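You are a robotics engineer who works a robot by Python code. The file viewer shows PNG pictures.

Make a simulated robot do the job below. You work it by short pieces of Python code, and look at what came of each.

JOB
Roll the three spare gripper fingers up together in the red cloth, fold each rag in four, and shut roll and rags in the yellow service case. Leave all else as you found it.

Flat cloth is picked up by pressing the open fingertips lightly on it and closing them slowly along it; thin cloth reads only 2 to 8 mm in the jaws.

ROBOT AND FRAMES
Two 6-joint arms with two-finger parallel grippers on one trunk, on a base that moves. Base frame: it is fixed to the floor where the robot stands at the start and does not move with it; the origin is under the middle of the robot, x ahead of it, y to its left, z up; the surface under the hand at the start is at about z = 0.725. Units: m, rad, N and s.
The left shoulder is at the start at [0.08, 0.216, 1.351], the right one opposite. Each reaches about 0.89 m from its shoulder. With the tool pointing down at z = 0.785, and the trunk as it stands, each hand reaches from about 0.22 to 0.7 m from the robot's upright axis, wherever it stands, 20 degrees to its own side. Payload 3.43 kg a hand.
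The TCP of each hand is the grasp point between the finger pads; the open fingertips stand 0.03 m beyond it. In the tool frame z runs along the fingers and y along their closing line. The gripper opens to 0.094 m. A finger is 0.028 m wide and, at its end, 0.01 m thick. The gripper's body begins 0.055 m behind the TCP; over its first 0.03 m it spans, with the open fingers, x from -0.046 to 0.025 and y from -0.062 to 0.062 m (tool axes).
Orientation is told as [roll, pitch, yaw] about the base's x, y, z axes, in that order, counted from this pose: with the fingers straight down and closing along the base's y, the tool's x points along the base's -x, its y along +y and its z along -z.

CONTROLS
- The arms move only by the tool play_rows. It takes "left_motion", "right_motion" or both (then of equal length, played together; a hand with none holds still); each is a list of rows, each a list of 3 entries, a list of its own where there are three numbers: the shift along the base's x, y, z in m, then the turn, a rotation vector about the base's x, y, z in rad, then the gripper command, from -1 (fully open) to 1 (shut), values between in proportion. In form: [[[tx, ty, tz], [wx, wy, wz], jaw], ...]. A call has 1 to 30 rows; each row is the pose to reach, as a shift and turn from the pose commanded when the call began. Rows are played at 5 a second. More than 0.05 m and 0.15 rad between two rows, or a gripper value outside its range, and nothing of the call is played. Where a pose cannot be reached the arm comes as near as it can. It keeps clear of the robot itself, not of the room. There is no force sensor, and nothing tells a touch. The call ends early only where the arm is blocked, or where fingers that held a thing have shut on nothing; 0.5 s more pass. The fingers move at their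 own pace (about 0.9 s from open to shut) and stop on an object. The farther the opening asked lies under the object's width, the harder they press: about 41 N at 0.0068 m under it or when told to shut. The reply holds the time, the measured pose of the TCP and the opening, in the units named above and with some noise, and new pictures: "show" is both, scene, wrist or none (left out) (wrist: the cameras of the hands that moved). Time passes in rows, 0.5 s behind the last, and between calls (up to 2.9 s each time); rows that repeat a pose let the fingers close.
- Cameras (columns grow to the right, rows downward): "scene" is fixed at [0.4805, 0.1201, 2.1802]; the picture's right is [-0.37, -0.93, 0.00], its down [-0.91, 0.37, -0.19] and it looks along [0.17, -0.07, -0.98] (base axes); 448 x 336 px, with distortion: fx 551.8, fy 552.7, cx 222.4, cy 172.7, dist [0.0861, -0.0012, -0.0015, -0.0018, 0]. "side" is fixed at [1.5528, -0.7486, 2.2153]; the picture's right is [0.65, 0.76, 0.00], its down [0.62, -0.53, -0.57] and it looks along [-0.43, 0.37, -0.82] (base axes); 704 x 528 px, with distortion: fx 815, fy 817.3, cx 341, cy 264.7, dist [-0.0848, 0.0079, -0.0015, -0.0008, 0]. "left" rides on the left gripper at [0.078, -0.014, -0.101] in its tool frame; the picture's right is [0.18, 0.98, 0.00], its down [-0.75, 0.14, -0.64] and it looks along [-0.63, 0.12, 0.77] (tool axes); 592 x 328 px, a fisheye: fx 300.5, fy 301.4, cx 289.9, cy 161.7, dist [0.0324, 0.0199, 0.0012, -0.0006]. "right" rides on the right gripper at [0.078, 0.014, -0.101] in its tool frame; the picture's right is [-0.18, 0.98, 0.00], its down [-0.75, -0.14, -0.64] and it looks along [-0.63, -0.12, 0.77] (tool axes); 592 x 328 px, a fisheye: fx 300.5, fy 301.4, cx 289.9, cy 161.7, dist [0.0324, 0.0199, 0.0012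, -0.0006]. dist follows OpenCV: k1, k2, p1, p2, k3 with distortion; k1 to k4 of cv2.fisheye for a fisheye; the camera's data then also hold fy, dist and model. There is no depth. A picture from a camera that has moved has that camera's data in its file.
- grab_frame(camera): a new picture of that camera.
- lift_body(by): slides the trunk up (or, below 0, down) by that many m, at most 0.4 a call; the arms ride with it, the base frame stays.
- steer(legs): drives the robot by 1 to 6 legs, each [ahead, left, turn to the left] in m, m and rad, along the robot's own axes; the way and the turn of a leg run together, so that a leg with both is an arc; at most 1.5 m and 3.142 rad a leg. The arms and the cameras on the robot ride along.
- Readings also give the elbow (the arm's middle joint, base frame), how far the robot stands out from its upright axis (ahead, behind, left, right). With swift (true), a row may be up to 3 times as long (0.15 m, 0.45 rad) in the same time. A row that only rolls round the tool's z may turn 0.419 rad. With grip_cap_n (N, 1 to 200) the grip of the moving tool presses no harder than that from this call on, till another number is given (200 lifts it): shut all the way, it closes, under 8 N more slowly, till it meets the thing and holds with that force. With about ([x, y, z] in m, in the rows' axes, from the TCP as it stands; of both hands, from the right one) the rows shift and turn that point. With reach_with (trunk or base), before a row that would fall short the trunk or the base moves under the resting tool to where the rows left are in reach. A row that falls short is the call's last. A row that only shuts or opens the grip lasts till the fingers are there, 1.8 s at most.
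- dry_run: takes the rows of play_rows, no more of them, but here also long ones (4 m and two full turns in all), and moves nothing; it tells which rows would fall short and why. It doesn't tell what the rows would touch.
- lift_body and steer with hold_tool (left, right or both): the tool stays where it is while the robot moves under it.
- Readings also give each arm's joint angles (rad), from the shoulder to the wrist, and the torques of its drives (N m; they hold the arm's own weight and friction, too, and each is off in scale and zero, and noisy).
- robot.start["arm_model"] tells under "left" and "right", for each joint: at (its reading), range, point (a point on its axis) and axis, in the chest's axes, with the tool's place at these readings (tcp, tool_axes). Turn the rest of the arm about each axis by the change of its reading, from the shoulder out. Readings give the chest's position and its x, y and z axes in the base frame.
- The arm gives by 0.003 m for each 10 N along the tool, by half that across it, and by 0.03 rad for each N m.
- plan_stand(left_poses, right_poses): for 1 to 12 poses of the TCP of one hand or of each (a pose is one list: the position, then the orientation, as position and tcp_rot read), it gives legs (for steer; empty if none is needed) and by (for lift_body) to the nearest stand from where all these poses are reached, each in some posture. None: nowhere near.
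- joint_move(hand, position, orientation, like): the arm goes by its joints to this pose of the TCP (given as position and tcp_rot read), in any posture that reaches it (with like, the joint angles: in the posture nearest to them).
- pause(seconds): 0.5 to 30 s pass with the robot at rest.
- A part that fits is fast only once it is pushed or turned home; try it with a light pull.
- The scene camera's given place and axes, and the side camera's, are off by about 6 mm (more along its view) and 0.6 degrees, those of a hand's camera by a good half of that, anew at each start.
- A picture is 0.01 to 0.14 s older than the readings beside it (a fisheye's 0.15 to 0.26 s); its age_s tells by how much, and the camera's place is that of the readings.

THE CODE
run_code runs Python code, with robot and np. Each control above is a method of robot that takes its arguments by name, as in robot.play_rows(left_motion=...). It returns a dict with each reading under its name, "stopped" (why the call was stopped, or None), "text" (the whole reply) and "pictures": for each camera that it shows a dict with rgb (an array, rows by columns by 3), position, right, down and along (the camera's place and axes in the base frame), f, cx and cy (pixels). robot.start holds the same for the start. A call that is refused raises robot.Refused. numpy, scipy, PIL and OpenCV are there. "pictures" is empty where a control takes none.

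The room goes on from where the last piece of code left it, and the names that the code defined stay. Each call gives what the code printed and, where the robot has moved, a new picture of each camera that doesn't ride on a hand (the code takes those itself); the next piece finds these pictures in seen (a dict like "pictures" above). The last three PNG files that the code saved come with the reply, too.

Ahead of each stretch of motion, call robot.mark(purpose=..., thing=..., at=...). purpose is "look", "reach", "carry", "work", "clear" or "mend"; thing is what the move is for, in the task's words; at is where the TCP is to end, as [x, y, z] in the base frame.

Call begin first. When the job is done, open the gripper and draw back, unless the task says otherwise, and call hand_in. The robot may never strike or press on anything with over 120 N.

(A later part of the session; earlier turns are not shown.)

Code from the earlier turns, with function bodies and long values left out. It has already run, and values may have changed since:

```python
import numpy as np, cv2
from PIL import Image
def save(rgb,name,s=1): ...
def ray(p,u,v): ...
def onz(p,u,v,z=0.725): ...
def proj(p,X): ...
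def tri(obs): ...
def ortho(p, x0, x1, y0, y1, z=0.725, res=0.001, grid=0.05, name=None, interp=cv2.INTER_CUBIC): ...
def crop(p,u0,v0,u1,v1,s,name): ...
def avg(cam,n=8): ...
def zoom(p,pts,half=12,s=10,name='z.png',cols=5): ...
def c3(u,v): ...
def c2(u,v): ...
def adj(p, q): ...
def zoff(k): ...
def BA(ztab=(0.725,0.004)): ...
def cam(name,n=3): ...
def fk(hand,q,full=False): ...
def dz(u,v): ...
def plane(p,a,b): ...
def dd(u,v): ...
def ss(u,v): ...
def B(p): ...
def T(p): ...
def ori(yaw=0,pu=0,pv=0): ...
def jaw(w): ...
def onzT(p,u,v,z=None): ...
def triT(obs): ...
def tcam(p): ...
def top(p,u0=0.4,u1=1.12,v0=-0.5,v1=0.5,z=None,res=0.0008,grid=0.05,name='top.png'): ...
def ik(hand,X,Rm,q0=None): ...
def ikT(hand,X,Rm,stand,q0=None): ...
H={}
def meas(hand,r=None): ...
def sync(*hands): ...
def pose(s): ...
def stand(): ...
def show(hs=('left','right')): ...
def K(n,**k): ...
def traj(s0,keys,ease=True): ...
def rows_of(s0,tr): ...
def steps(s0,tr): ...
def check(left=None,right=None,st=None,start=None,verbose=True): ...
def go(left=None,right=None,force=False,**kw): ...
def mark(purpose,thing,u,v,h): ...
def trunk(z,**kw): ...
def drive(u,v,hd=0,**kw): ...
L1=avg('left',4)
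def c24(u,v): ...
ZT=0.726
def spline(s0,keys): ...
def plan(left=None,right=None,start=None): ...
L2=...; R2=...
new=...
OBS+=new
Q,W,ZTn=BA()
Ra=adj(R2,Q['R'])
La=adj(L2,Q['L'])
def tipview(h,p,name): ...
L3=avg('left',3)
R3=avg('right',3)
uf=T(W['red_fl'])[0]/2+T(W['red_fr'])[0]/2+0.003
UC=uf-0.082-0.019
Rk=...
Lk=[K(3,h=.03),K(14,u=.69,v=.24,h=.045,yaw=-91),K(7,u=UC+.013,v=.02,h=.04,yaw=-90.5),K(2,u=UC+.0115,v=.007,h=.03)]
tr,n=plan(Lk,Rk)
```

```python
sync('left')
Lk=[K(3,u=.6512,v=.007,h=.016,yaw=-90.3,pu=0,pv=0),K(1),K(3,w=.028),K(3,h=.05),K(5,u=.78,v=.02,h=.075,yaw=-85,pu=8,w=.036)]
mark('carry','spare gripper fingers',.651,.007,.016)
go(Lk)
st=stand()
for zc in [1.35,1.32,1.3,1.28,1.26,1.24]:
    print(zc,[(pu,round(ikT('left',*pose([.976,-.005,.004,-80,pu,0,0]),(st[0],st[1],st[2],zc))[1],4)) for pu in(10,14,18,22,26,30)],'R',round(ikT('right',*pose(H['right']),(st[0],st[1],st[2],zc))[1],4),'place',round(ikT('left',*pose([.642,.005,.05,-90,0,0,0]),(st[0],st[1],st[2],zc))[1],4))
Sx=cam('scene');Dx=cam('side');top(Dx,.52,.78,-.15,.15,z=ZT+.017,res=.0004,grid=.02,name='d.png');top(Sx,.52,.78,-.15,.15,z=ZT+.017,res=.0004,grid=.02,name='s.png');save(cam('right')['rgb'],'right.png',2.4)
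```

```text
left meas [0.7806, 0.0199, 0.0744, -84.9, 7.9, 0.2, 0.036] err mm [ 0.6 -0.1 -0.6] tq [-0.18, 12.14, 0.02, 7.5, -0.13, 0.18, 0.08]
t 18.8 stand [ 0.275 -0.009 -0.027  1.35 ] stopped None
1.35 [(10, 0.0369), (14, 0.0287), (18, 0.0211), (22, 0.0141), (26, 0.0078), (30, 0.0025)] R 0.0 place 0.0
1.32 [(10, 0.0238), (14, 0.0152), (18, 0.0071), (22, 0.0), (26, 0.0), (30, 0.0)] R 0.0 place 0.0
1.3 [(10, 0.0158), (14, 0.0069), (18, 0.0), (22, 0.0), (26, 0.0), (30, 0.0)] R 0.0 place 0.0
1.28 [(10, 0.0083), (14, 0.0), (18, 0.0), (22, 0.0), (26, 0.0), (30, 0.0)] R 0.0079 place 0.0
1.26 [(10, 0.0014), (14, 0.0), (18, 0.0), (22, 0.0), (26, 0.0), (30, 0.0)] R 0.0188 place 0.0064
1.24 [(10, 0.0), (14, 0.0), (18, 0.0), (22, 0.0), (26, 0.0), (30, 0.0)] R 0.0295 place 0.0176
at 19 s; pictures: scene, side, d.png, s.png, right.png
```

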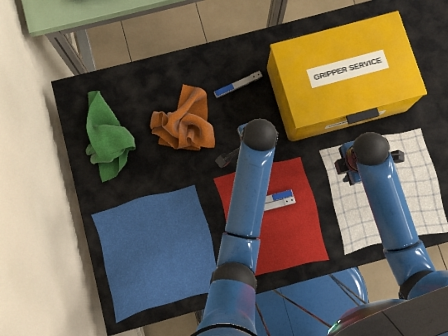

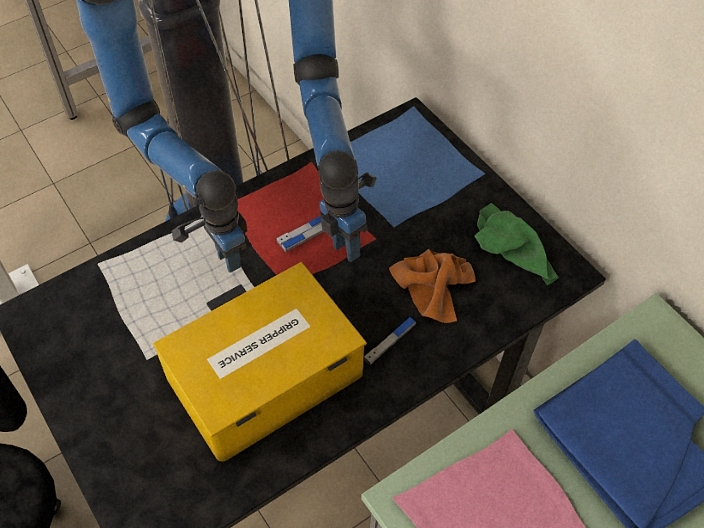

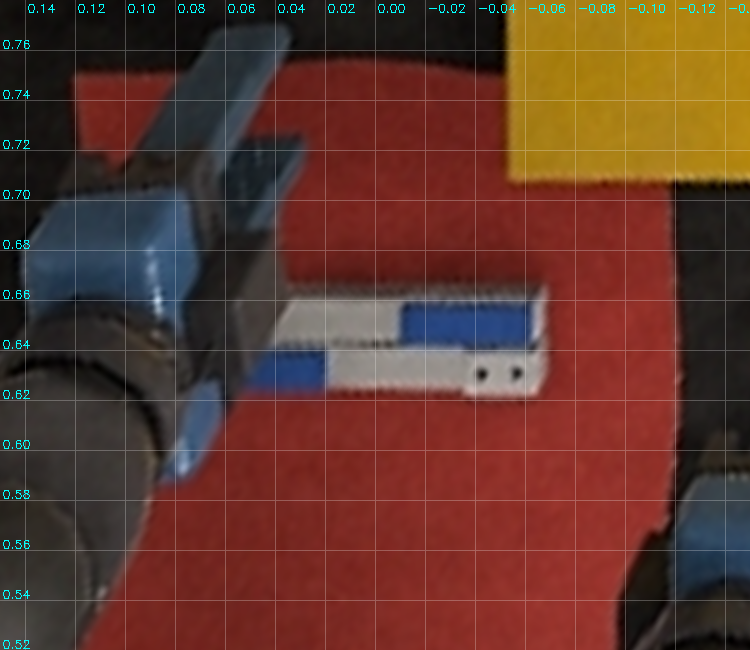

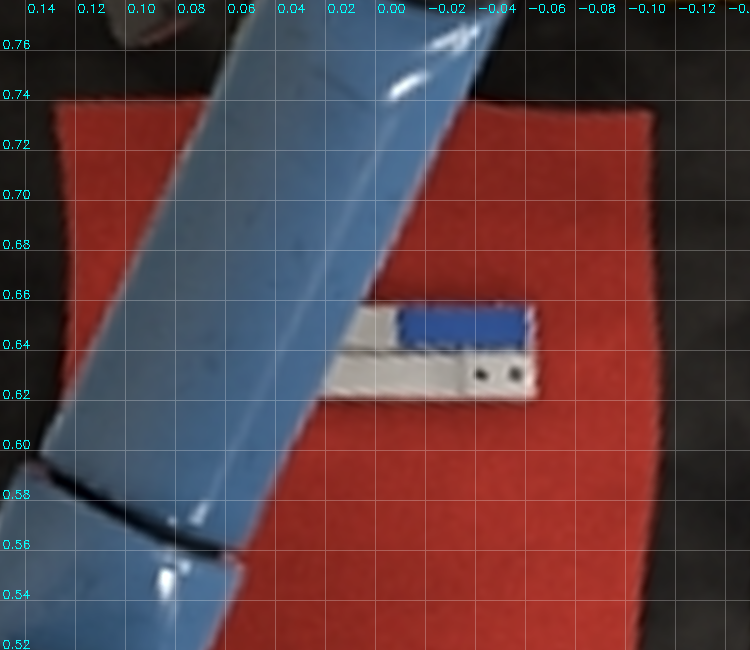

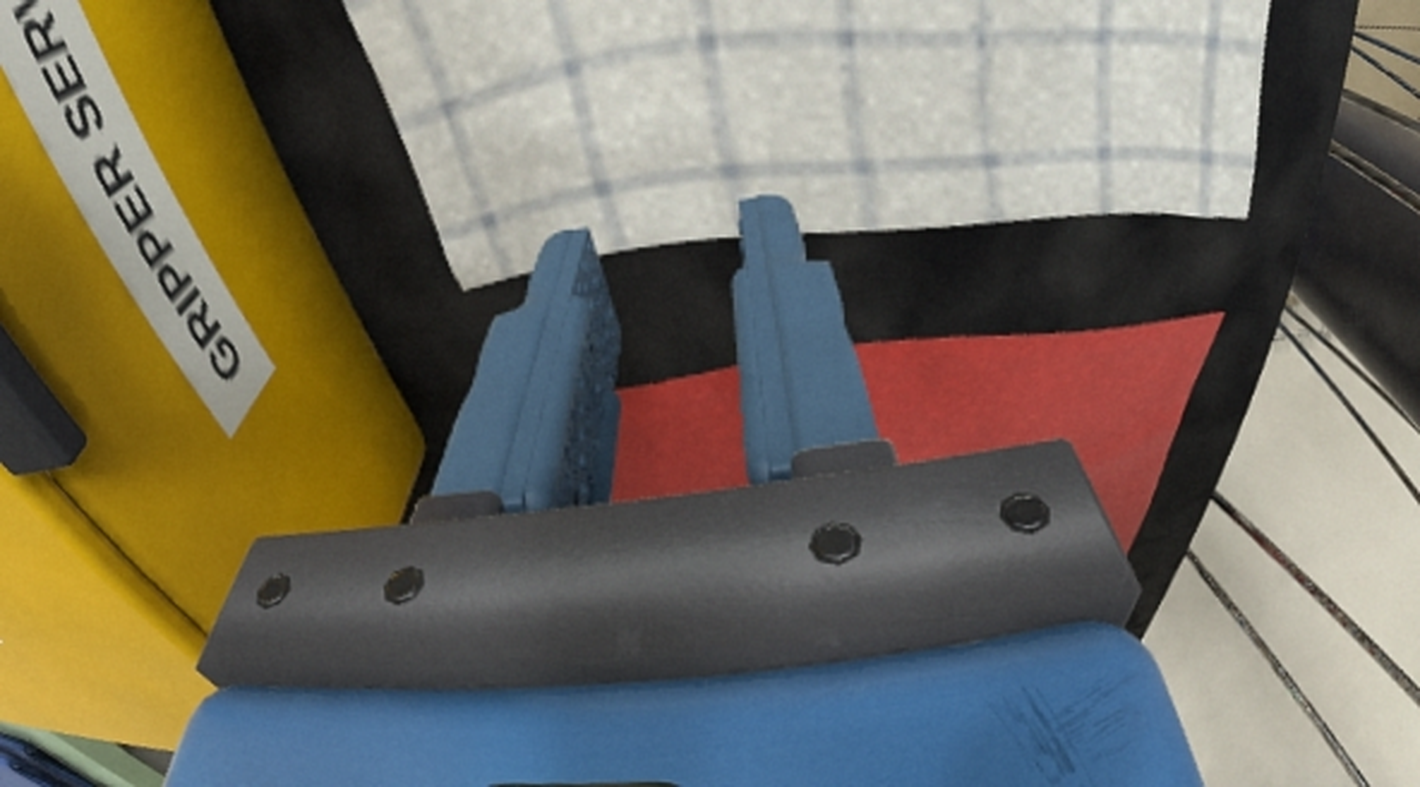

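```python
Lk=[K(6,u=.972,v=-.006,h=.145,yaw=-80,pu=10,w=.034)]
Rk=[K(6,u=.665,v=-.19,h=.135,pu=10)]
if check(Lk,Rk):
    mark('reach','spare gripper fingers',.976,-.006,.006)
    go(Lk,Rk)
    trunk(1.25)
    L5=avg('left',3);La=adj(L5,Q['L']);save(L5['rgb'],'left.png',2.4)
    top(La,.92,1.03,-.1,.1,z=ZT+.014,res=.0002,grid=.01);
```

```text
left rows 6 step 0.042 0.019 unreach [] 0.0 elbowq 0.73..1.49 wristq -1.65 roll -1.06..-1.04 elbow zmin 1.01 vmax 0.15
right rows 6 step 0.014 0.036 unreach [] 0.0 elbowq 1.99..2.21 wristq -1.85 roll -1.48..-1.44 elbow zmin 0.99 vmax -0.23
left meas [0.9724, -0.0059, 0.1446, -79.7, 9.9, 0.3, 0.033] err mm [ 0.4  0.1 -0.4] tq [-0.19, 20.86, -0.08, 7.57, -0.14, 0.09, -0.03]
right meas [0.6643, -0.1904, 0.1359, 89.6, 10.0, -0.2, 0.03] err mm [-0.7 -0.4  0.9] tq [0.52, 4.44, 0.8, 6.39, -0.16, 0.19, -0.12]
t 20.6 stand [ 0.275 -0.009 -0.021  1.35 ] stopped None
left meas [0.9727, -0.0061, 0.0452, -79.7, 10.0, 0.4, 0.033] err mm [0. 0. 0.] tq [-0.1, 21.0, -0.27, 7.35, -0.17, 0.05, 0.05]
right meas [0.6646, -0.1904, 0.0357, 89.6, 10.1, -0.2, 0.03] err mm [0. 0. 0.] tq [-0.32, 3.73, 0.7, 6.52, -0.28, 0.26, -0.07]
t 22.4 stand [ 0.276 -0.009 -0.027  1.25 ] stopped None
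at 22 s; pictures: scene, side, left.png, top.png
```

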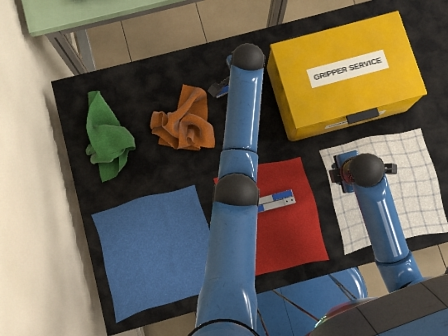

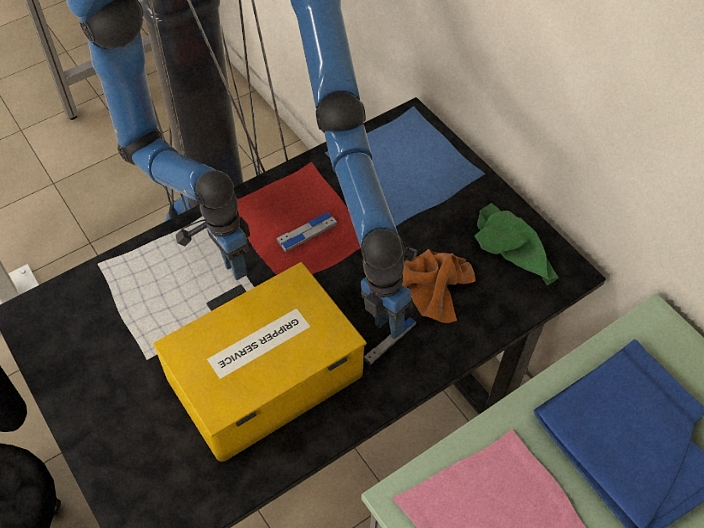

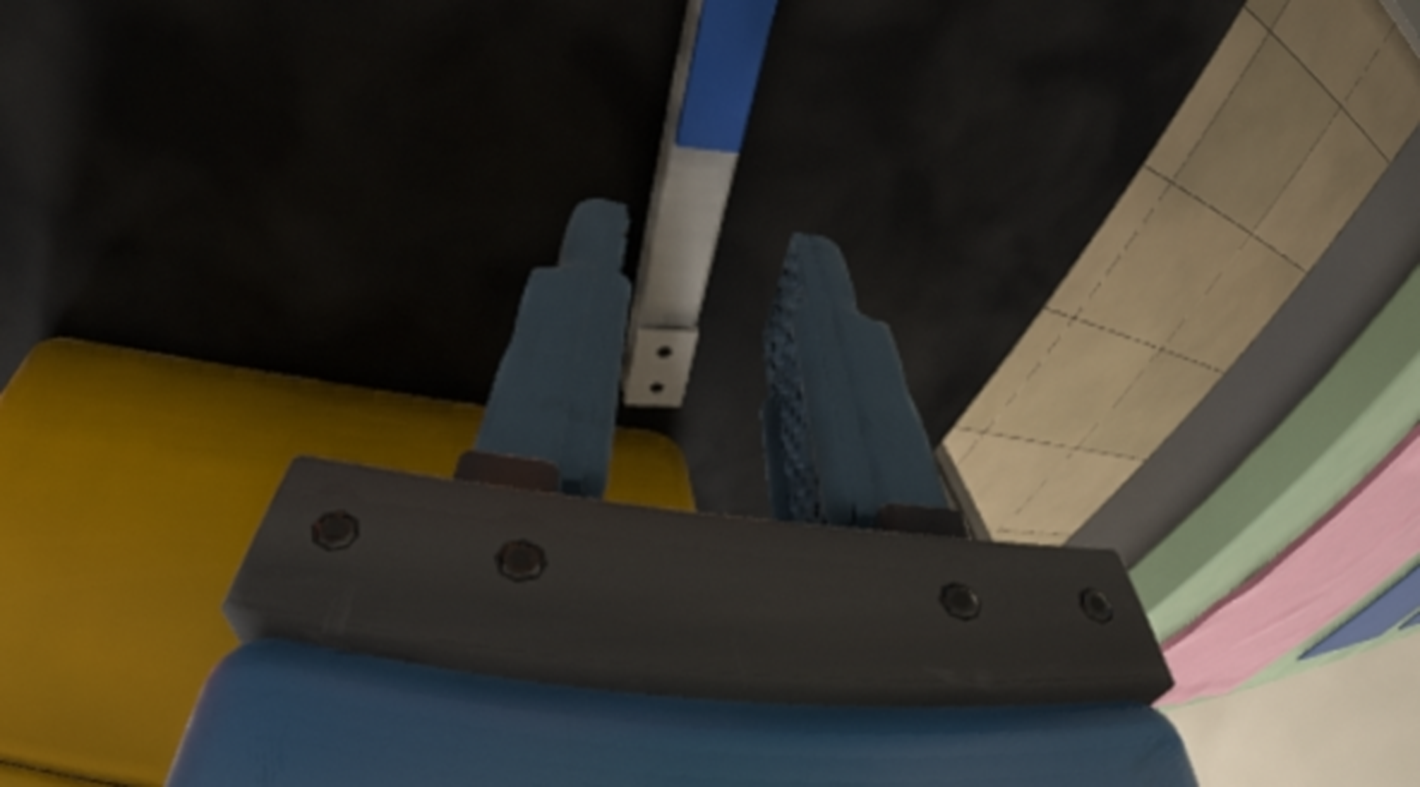

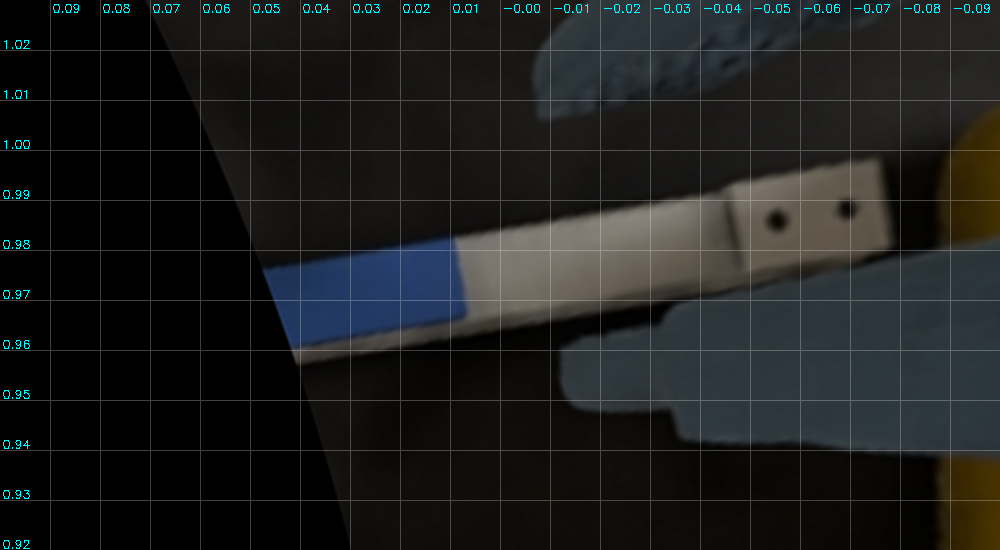

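```python
Lk=[K(4,u=.9765,v=-.007,h=.0065,yaw=-80.3,pu=10,pv=0,w=.03),K(1),K(4,w=0)]
if check(Lk):
    mark('reach','spare gripper fingers',.9765,-.007,.0065)
    r=go(Lk)
    assert 0.015<r['left_width']<0.024
    Lk=[K(3,u=.965,h=.035),K(8,u=.66,v=.004,h=.05,yaw=-90,pu=9)]
    if check(Lk):
        mark('carry','spare gripper fingers',.64,.004,.025)
        go(Lk)
        trunk(1.41,hold_tool='both')
        L6=cam('left');save(L6['rgb'],'left.png',2.4)
        top(L6,.59,.70,-.1,.1,z=ZT+.018,res=.0002,grid=.01);
```

```text
left rows 9 step 0.013 0.004 unreach [] 0.0 elbowq 0.40..0.66 wristq -1.37 roll -1.03..-1.03 elbow zmin 1.04 vmax 0.10
left meas [0.9763, -0.0068, 0.0067, -80.1, 9.8, -0.1, 0.0182] err mm [-0.2  0.2  0.2] tq [-0.27, 20.15, 0.02, 5.33, 0.01, -0.02, -0.02]
t 25.1 stand [ 0.276 -0.009 -0.027  1.25 ] stopped None
left rows 12 step 0.047 0.027 unreach [] 0.0 elbowq 0.53..2.07 wristq -1.95 roll -1.05..-0.97 elbow zmin 0.89 vmax 0.18
left meas [0.6595, 0.0042, 0.0497, -90.0, 8.9, -0.1, 0.018] err mm [-0.5  0.2 -0.3] tq [0.43, 8.17, -0.05, 6.69, -0.07, 0.04, -0.03]
t 27.9 stand [ 0.275 -0.009 -0.027  1.25 ] stopped None
left meas [0.6602, 0.0044, 0.0484, -90.0, 8.9, -0.1, 0.018] err mm [0. 0. 0.] tq [-0.05, 7.45, -0.02, 7.4, -0.17, 0.06, -0.01]
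right meas [0.6649, -0.1902, 0.0343, 89.6, 10.0, -0.2, 0.03] err mm [0. 0. 0.] tq [0.07, 3.01, 0.7, 7.03, -0.23, 0.09, -0.11]
t 30.9 stand [ 0.276 -0.009 -0.027  1.41 ] stopped None
at 31 s; pictures: scene, side, left.png, top.png
```

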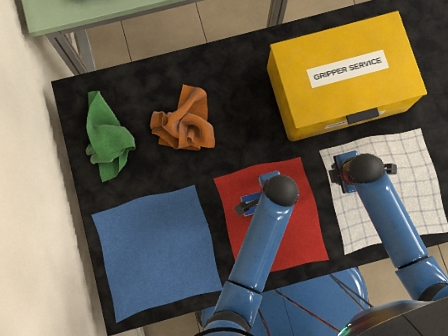

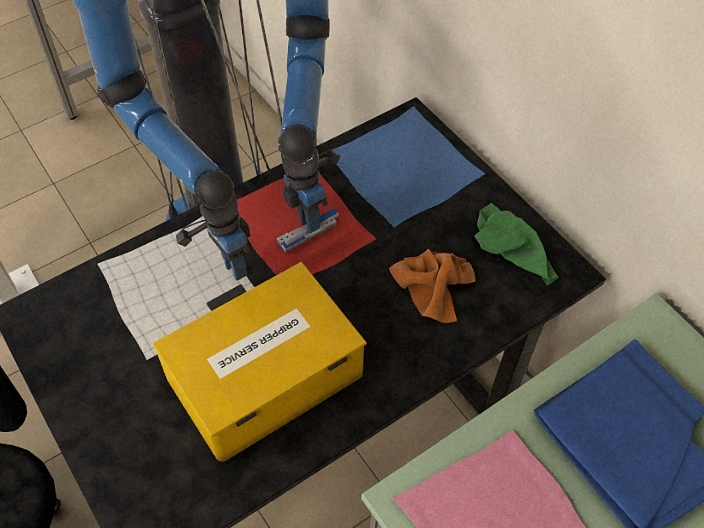

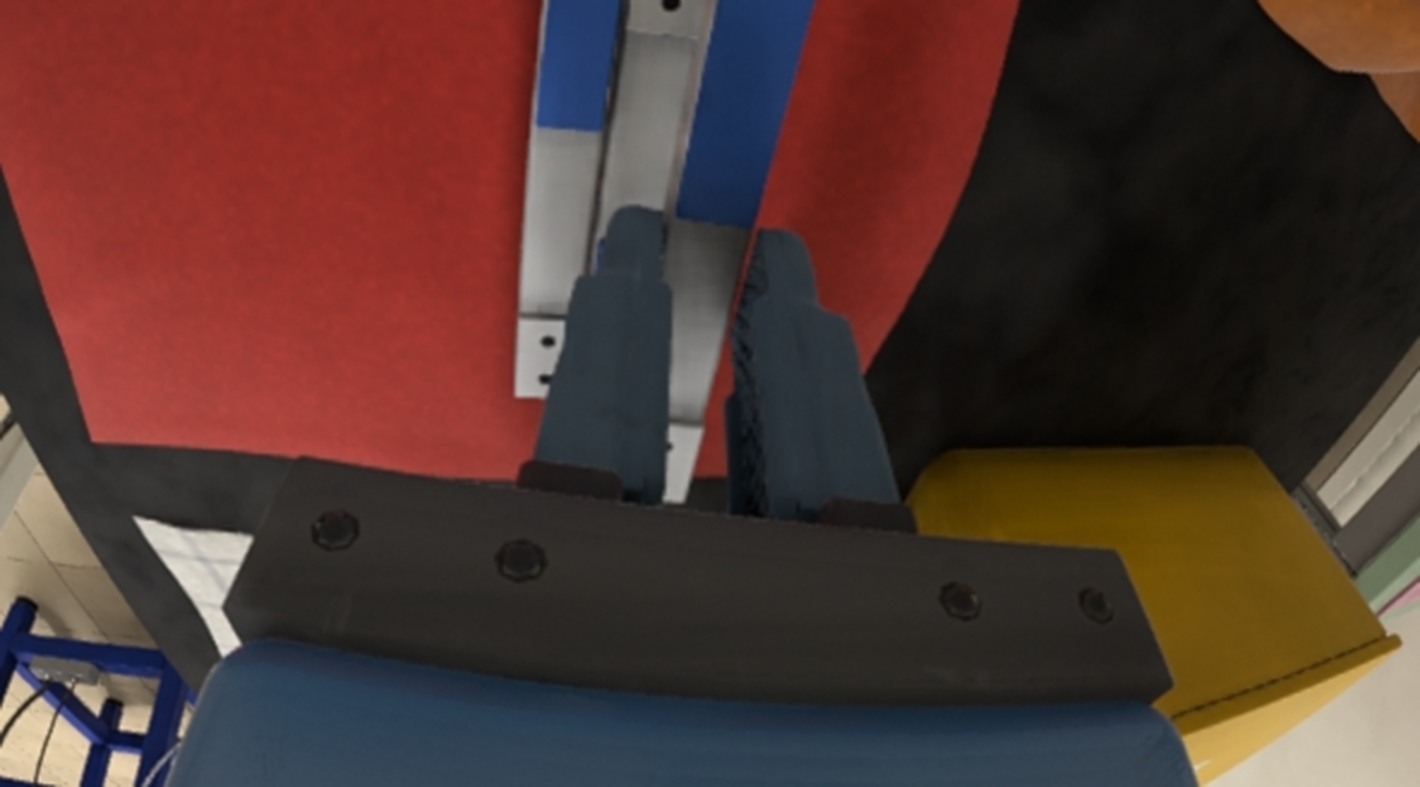

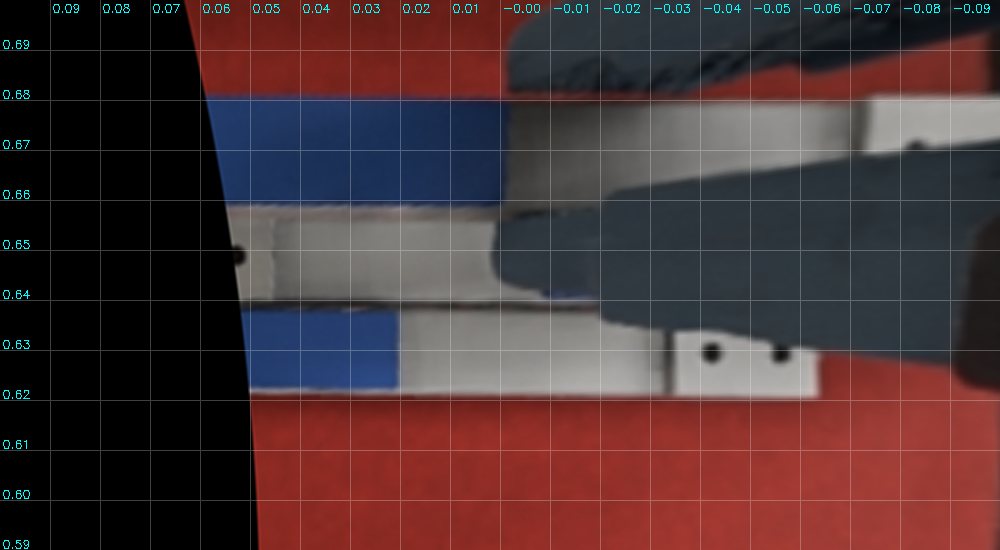

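```python
Lk=[K(3,u=.6405,v=.0045,h=.034,pu=0,pv=0),K(2,u=.6398,h=.025),K(1),K(3,w=.03),K(3,h=.058)]
mark('carry','spare gripper fingers',.64,.0045,.025)
go(Lk)
Lk=[K(4,u=.715,v=.072,h=.04),K(2,u=.72,v=.075,h=.02)]
Rk=[K(4,u=.70,v=-.075,h=.035,pu=2,yaw=90),K(2,u=.718,v=-.06,h=.02,pu=0,pv=0)]
mark('reach','red cloth',.72,.075,.0)
if check(Lk,Rk):
    go(Lk,Rk)
    L7=cam('left');R7=cam('right');save(L7['rgb'],'left.png',2.4);save(R7['rgb'],'right.png',2.4)
    a=top(L7,.6,.8,-.1,.14,res=.0003,grid=.01,name=None);b=top(R7,.6,.8,-.12,.12,res=.0003,grid=.01,name=None);Image.fromarray(np.hstack([a,b])).save('top.png')
```

```text
left meas [0.6392, 0.0047, 0.0589, -90.0, 0.1, 0.1, 0.0305] err mm [-0.6  0.2  0.9] tq [-0.26, 8.07, 0.14, 6.73, -0.02, -0.05, -0.02]
t 34.3 stand [ 0.276 -0.009 -0.027  1.41 ] stopped None
left rows 6 step 0.033 0.000 unreach [] 0.0 elbowq 1.35..1.59 wristq -1.59 roll -1.23..-1.02 elbow zmin 1.05 vmax 0.19
right rows 6 step 0.036 0.040 unreach [] 0.0 elbowq 1.31..1.69 wristq -1.49 roll -1.35..-1.14 elbow zmin 1.05 vmax -0.19
left meas [0.7189, 0.0752, 0.0209, -90.0, 0.0, 0.1, 0.0305] err mm [-1.1  0.2  0.9] tq [0.36, 10.62, -0.01, 6.51, -0.06, 0.06, -0.06]
right meas [0.7175, -0.0601, 0.021, 89.9, -0.2, 0.2, 0.03] err mm [-0.5 -0.1  1. ] tq [0.16, 9.3, 0.65, 6.71, -0.19, 0.05, -0.12]
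t 36.1 stand [ 0.275 -0.009 -0.027  1.41 ] stopped None
at 36 s; pictures: scene, side, left.png, right.png, top.png
```

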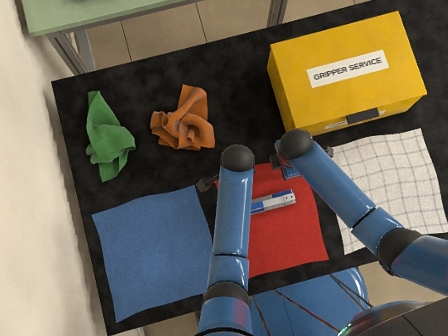

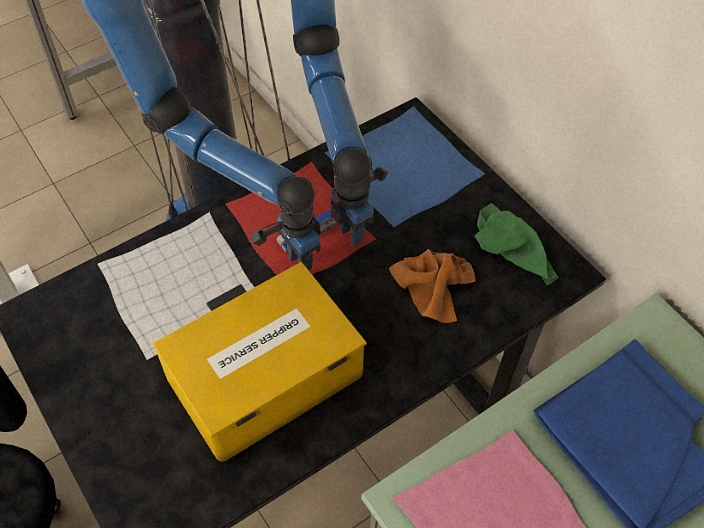

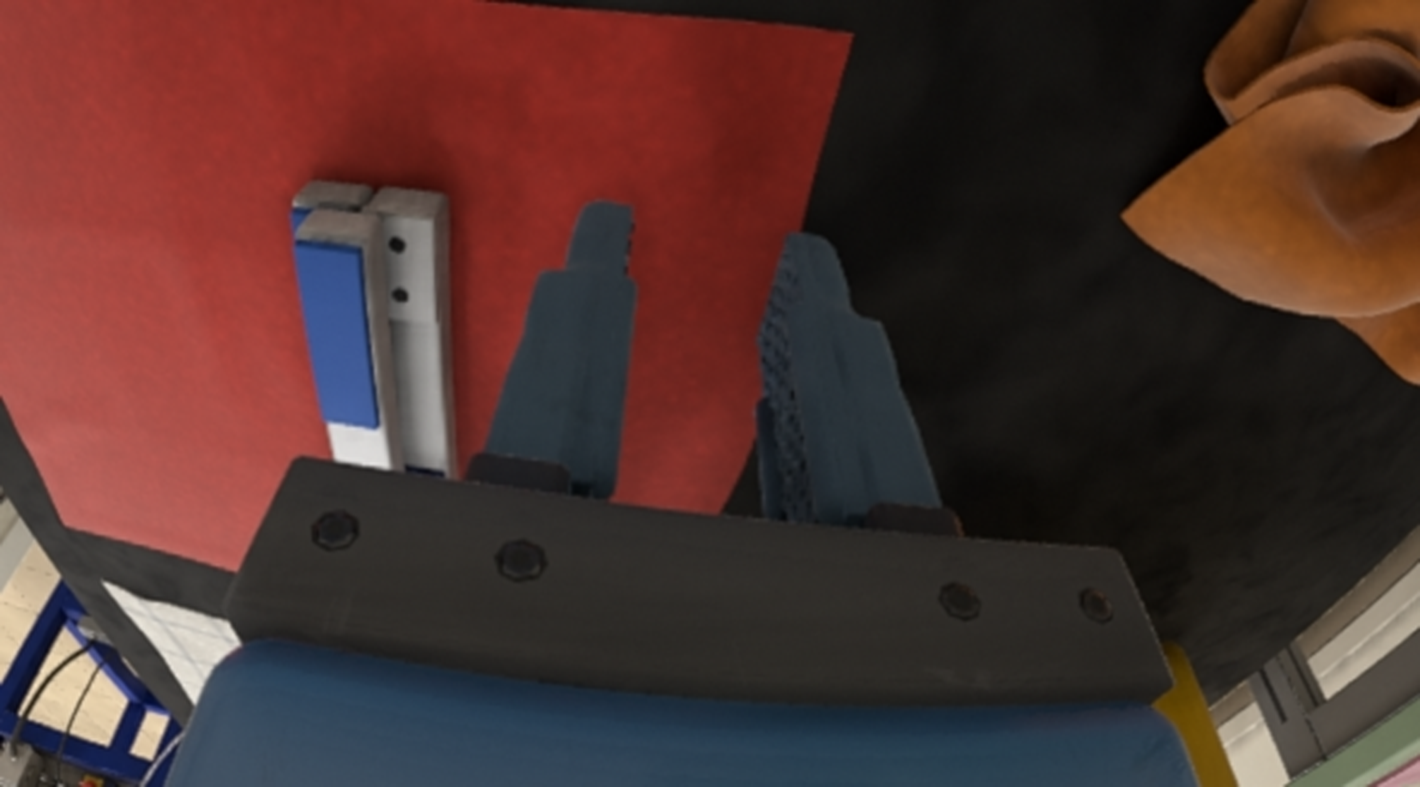

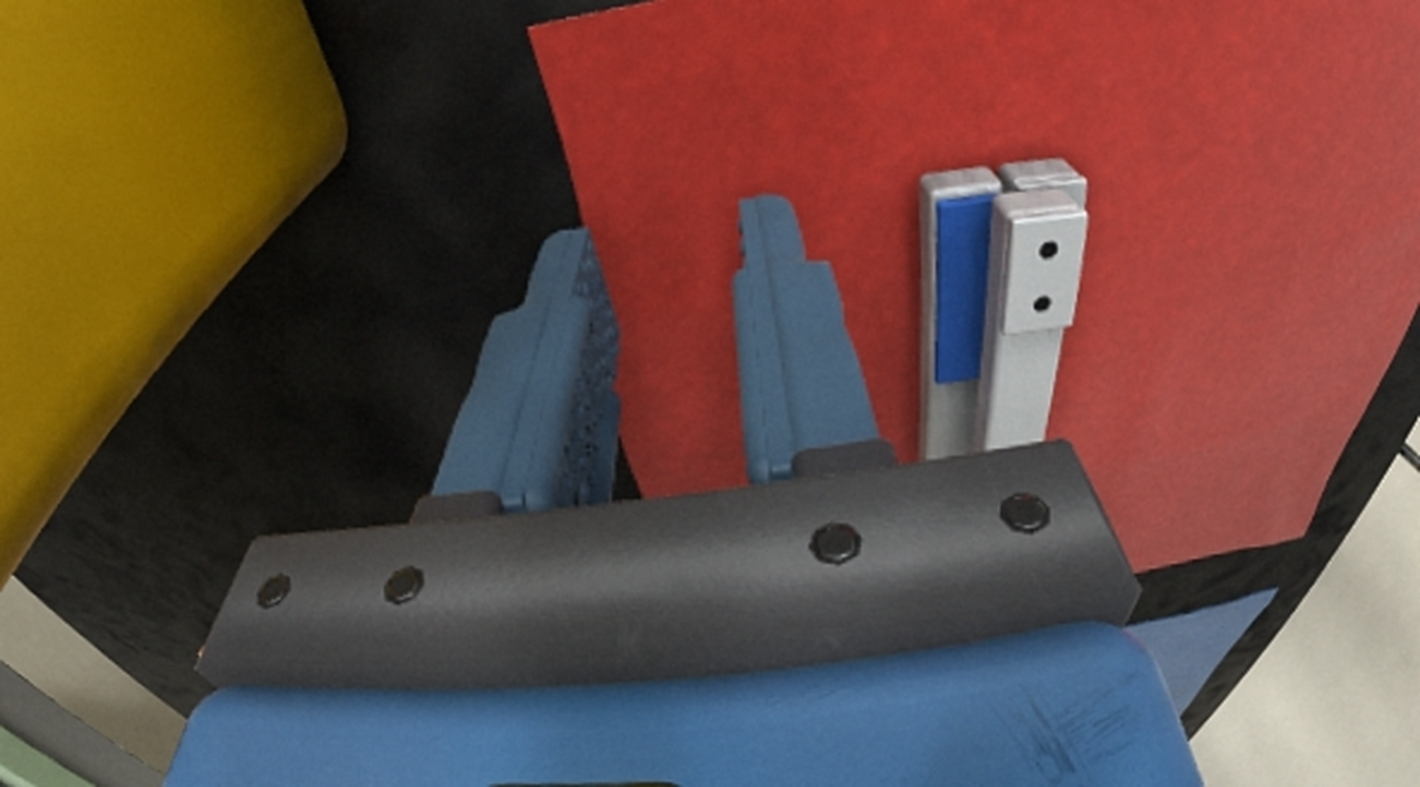

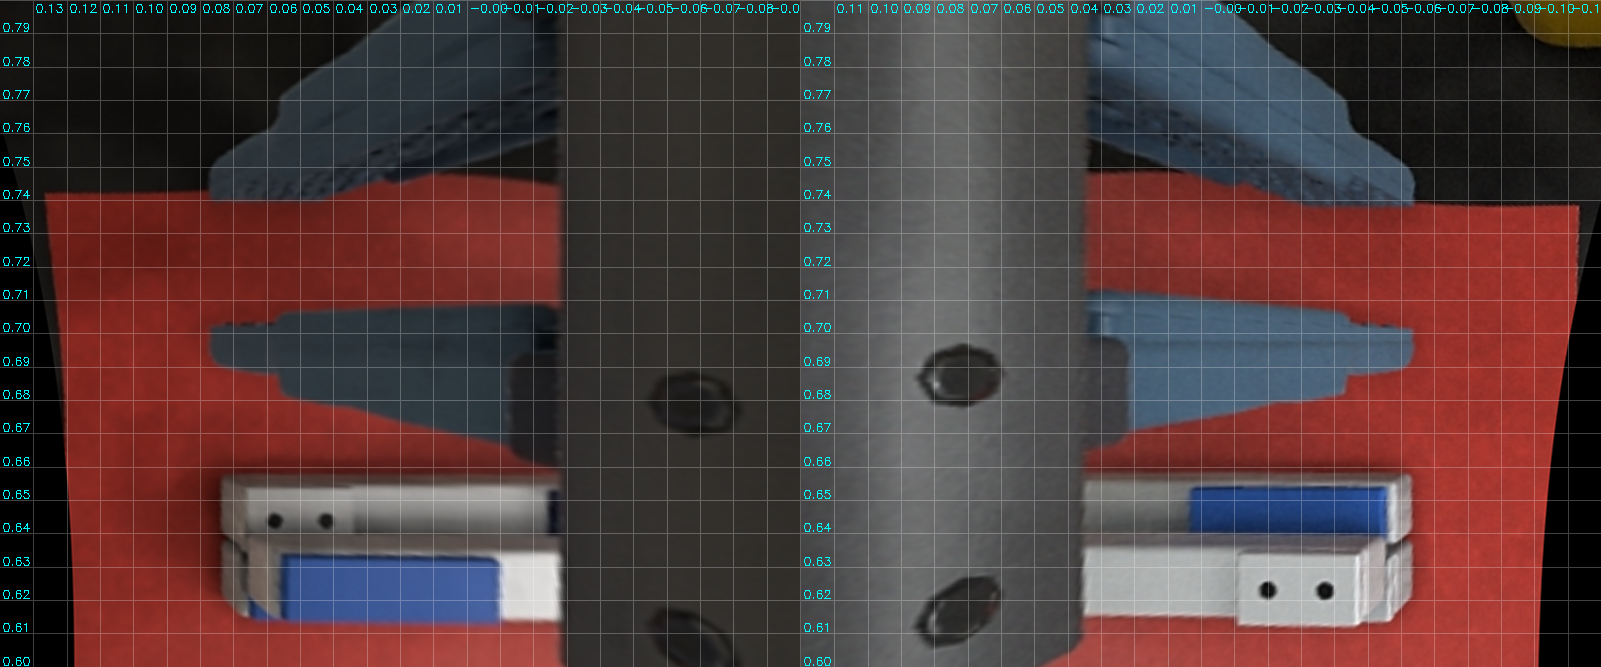

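```python
Lk=[K(2,u=.7205,h=.005),K(2,h=-.001)]
Rk=[K(2,u=.7175,h=.005),K(2,h=-.001)]
go(Lk,Rk)
```

```text
left meas [0.7204, 0.0752, 0.0003, -90.0, 0.0, 0.1, 0.0305] err mm [-0.1  0.2  1.3] tq [0.1, 9.64, -0.03, 6.86, -0.05, 0.08, 0.0]
right meas [0.7176, -0.0597, 0.0006, 89.9, -0.2, 0.2, 0.0297] err mm [0.1 0.3 1.6] tq [0.16, 9.16, 0.75, 5.98, -0.25, 0.11, -0.07]
t 37.2 stand [ 0.275 -0.009 -0.027  1.41 ] stopped None
at 37 s; pictures: scene, side
```

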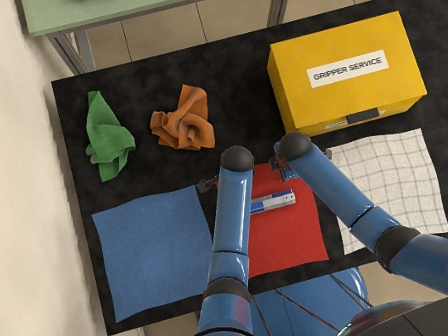

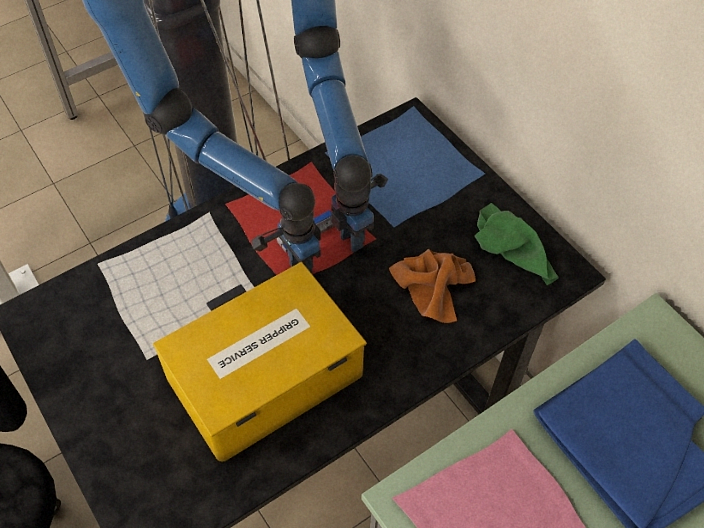

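```python
go([K(1,h=-.003)],[K(1,h=-.003)])
L8=cam('left');R8=cam('right');tipview('left',L8,'l.png');tipview('right',R8,'r.png')
```

```text
left meas [0.7204, 0.0747, 0.0001, -90.0, 0.2, -0.0, 0.0305] err mm [-0.1 -0.3  3.1] tq [0.69, 8.97, -0.07, 5.44, -0.09, 0.04, -0.05]
right meas [0.7177, -0.0596, 0.0005, 89.9, 0.0, 0.2, 0.03] err mm [0.2 0.4 3.5] tq [-0.09, 8.7, 0.74, 4.83, -0.18, 0.08, -0.08]
t 37.6 stand [ 0.274 -0.009 -0.027  1.41 ] stopped None
at 38 s; pictures: scene, side, l.png, r.png
```

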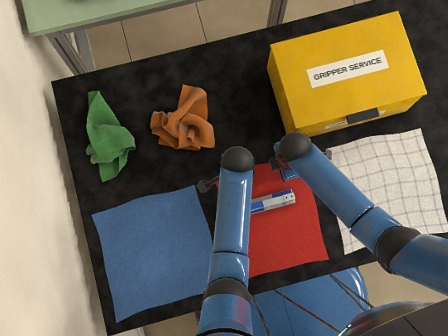

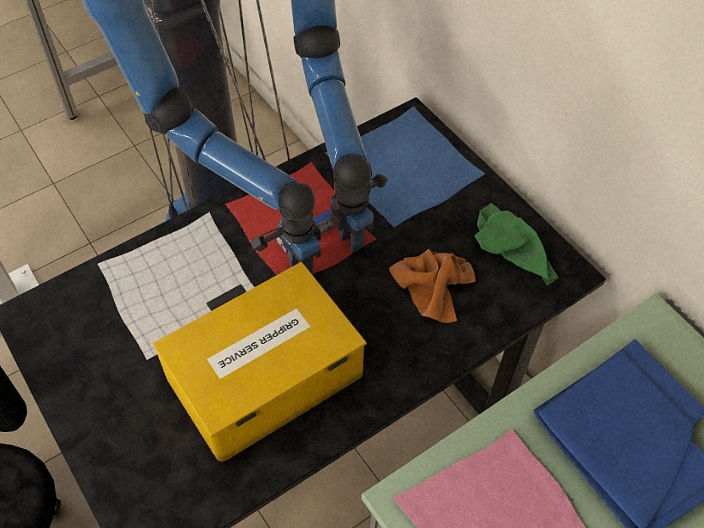

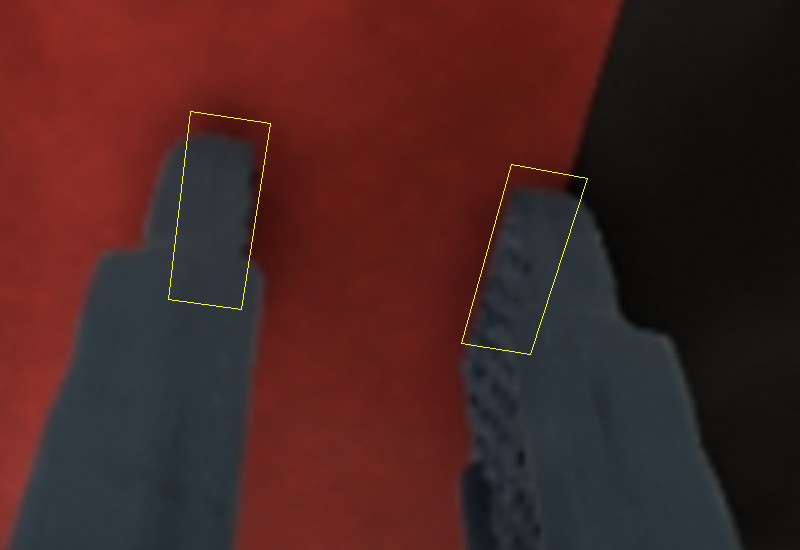

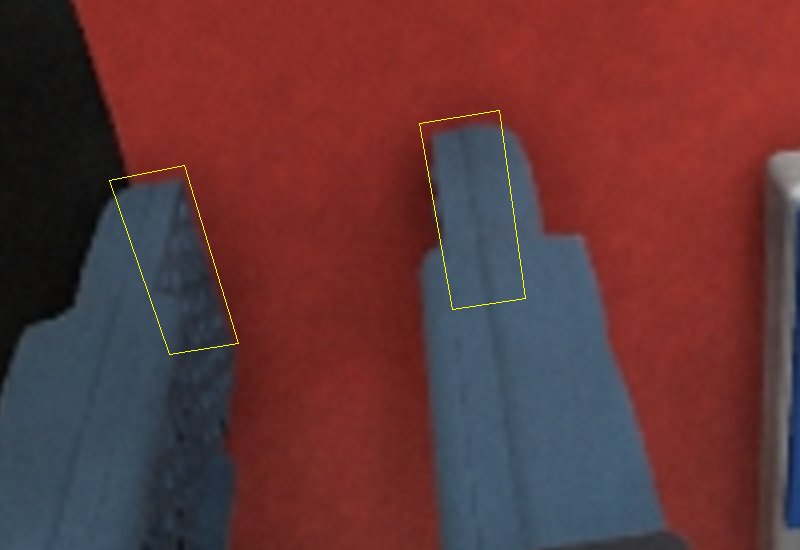

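```python
def pinch_tr(h,shift=(0,0),n=8,hh=None,hold=2,wend=0.0):
    s0=H[h].copy();s1=s0.copy();s1[0]+=shift[0];s1[1]+=shift[1];s1[6]=wend
    tr=np.array([s0+(s1-s0)*i/n for i in range(1,n+1)]+[s1]*hold)
    if hh is not None: tr[:,2]=hh
    return tr
mark('work','red cloth',.706,.075,0)
go(pinch_tr('left',(-.0135,0),hh=-.0018),pinch_tr('right',(-.0135,0),hh=-.0015))
def pics(*names):
    out={}
    for n in names:
        out[n]=cam(n);save(out[n]['rgb'],n+'.png',2.4 if n in('left','right') else (3 if n=='scene' else 2))
    return out
p=pics('left','right')
```

```text
left meas [0.7069, 0.0744, 0.0001, -90.0, 0.0, 0.1, 0.0018] err mm [-0.1 -0.6  1.9] tq [0.16, 7.74, -0.08, 5.42, -0.14, -0.21, 0.0]
right meas [0.7036, -0.0596, 0.0005, 89.8, 0.1, -0.0, 0.002] err mm [-0.4  0.4  2. ] tq [0.29, 7.96, 0.75, 5.25, -0.26, -0.03, -0.08]
t 39.9 stand [ 0.275 -0.009 -0.027  1.41 ] stopped None
at 40 s; pictures: scene, side, left.png, right.png
```

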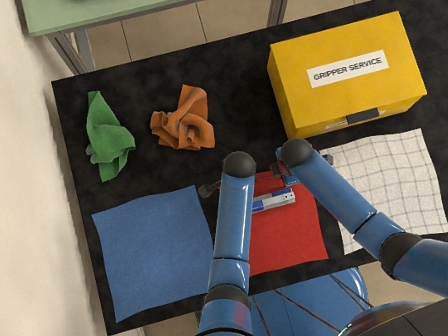

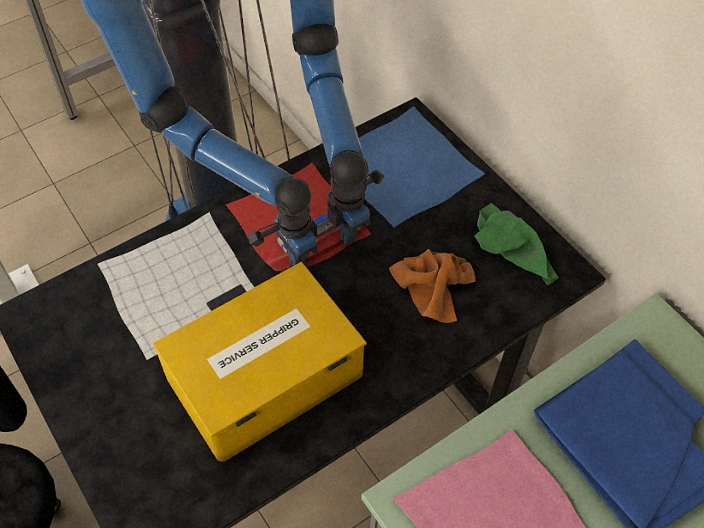

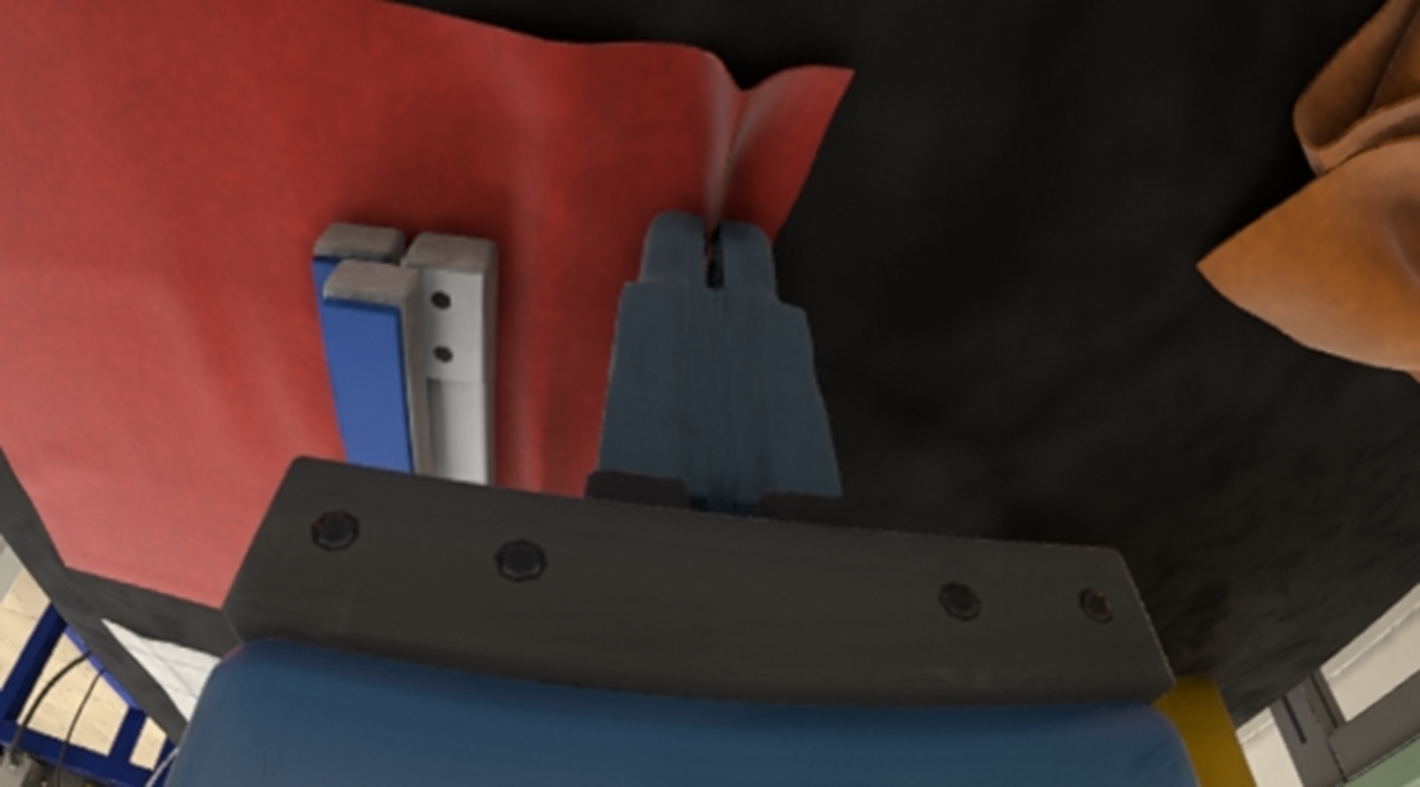

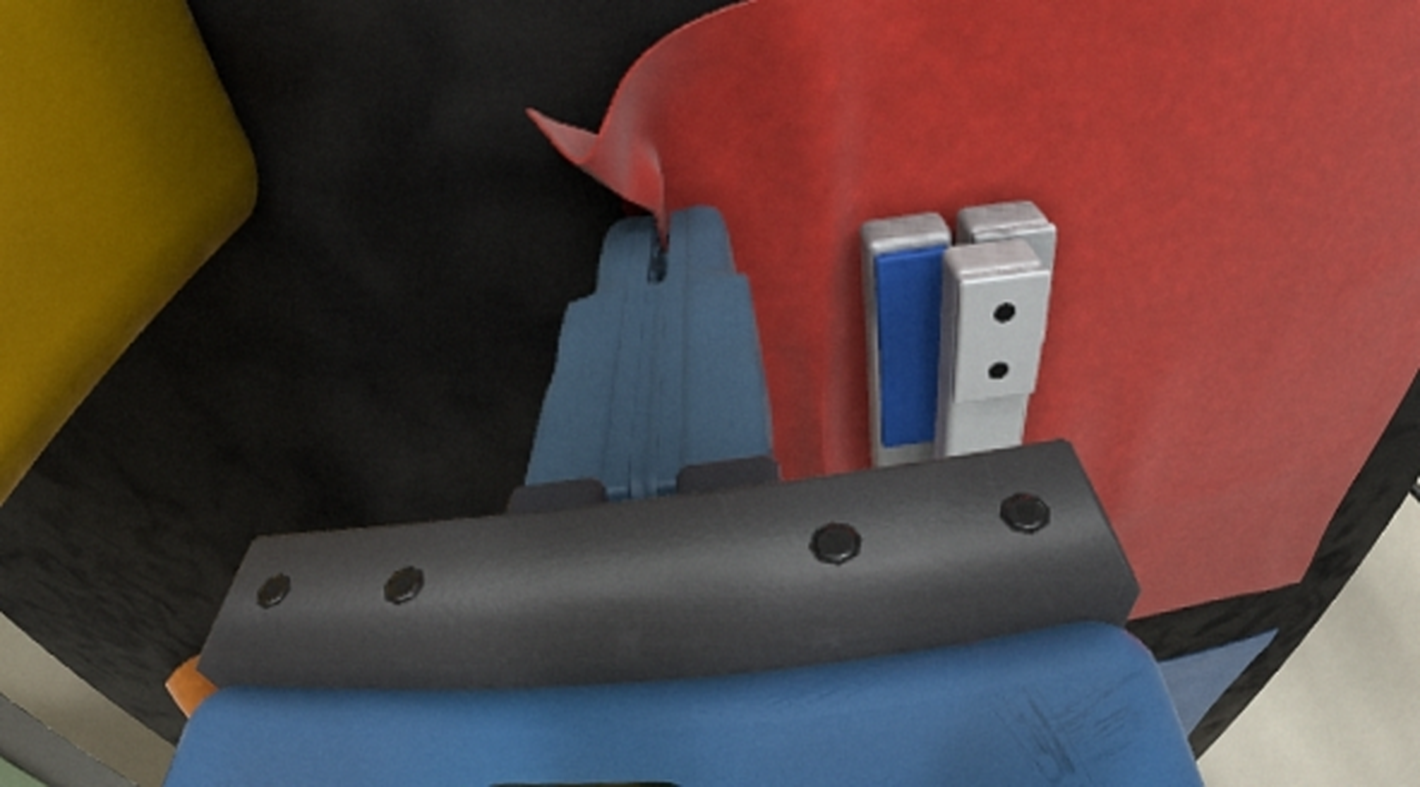

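```python
def flap(du):
    return [K(3,u=.700+du,h=.022,pu=4),K(3,u=.682+du*.5,h=.040,pu=14),K(3,u=.659,h=.047,pu=26),K(2,u=.645,h=.046,pu=34),K(2,u=.637,h=.042,pu=38)]
Lk,Rk=flap(0),flap(-.002)
if check(Lk,Rk):
    mark('work','red cloth',.637,.075,.042)
    go(Lk,Rk);p=pics('left','right')
```

```text
left rows 13 step 0.010 0.076 unreach [] 0.0 elbowq 1.35..1.78 wristq -1.41 roll -1.21..-0.55 elbow zmin 1.05 vmax 0.28
right rows 13 step 0.010 0.076 unreach [] 0.0 elbowq 1.31..1.73 wristq -1.41 roll -1.12..-0.45 elbow zmin 1.05 vmax -0.19
left meas [0.6365, 0.0742, 0.0429, -89.9, 38.0, 0.2, 0.0018] err mm [-0.5 -0.8  0.9] tq [0.47, 0.61, 0.04, 7.13, -0.5, 0.19, -0.06]
right meas [0.637, -0.0598, 0.043, 90.1, 38.0, 0.2, 0.002] err mm [-0.   0.2  1. ] tq [-0.22, 0.74, 0.86, 6.81, -0.88, 0.11, -0.07]
t 43.0 stand [ 0.276 -0.009 -0.027  1.41 ] stopped None
at 43 s; pictures: scene, side, left.png, right.png
```

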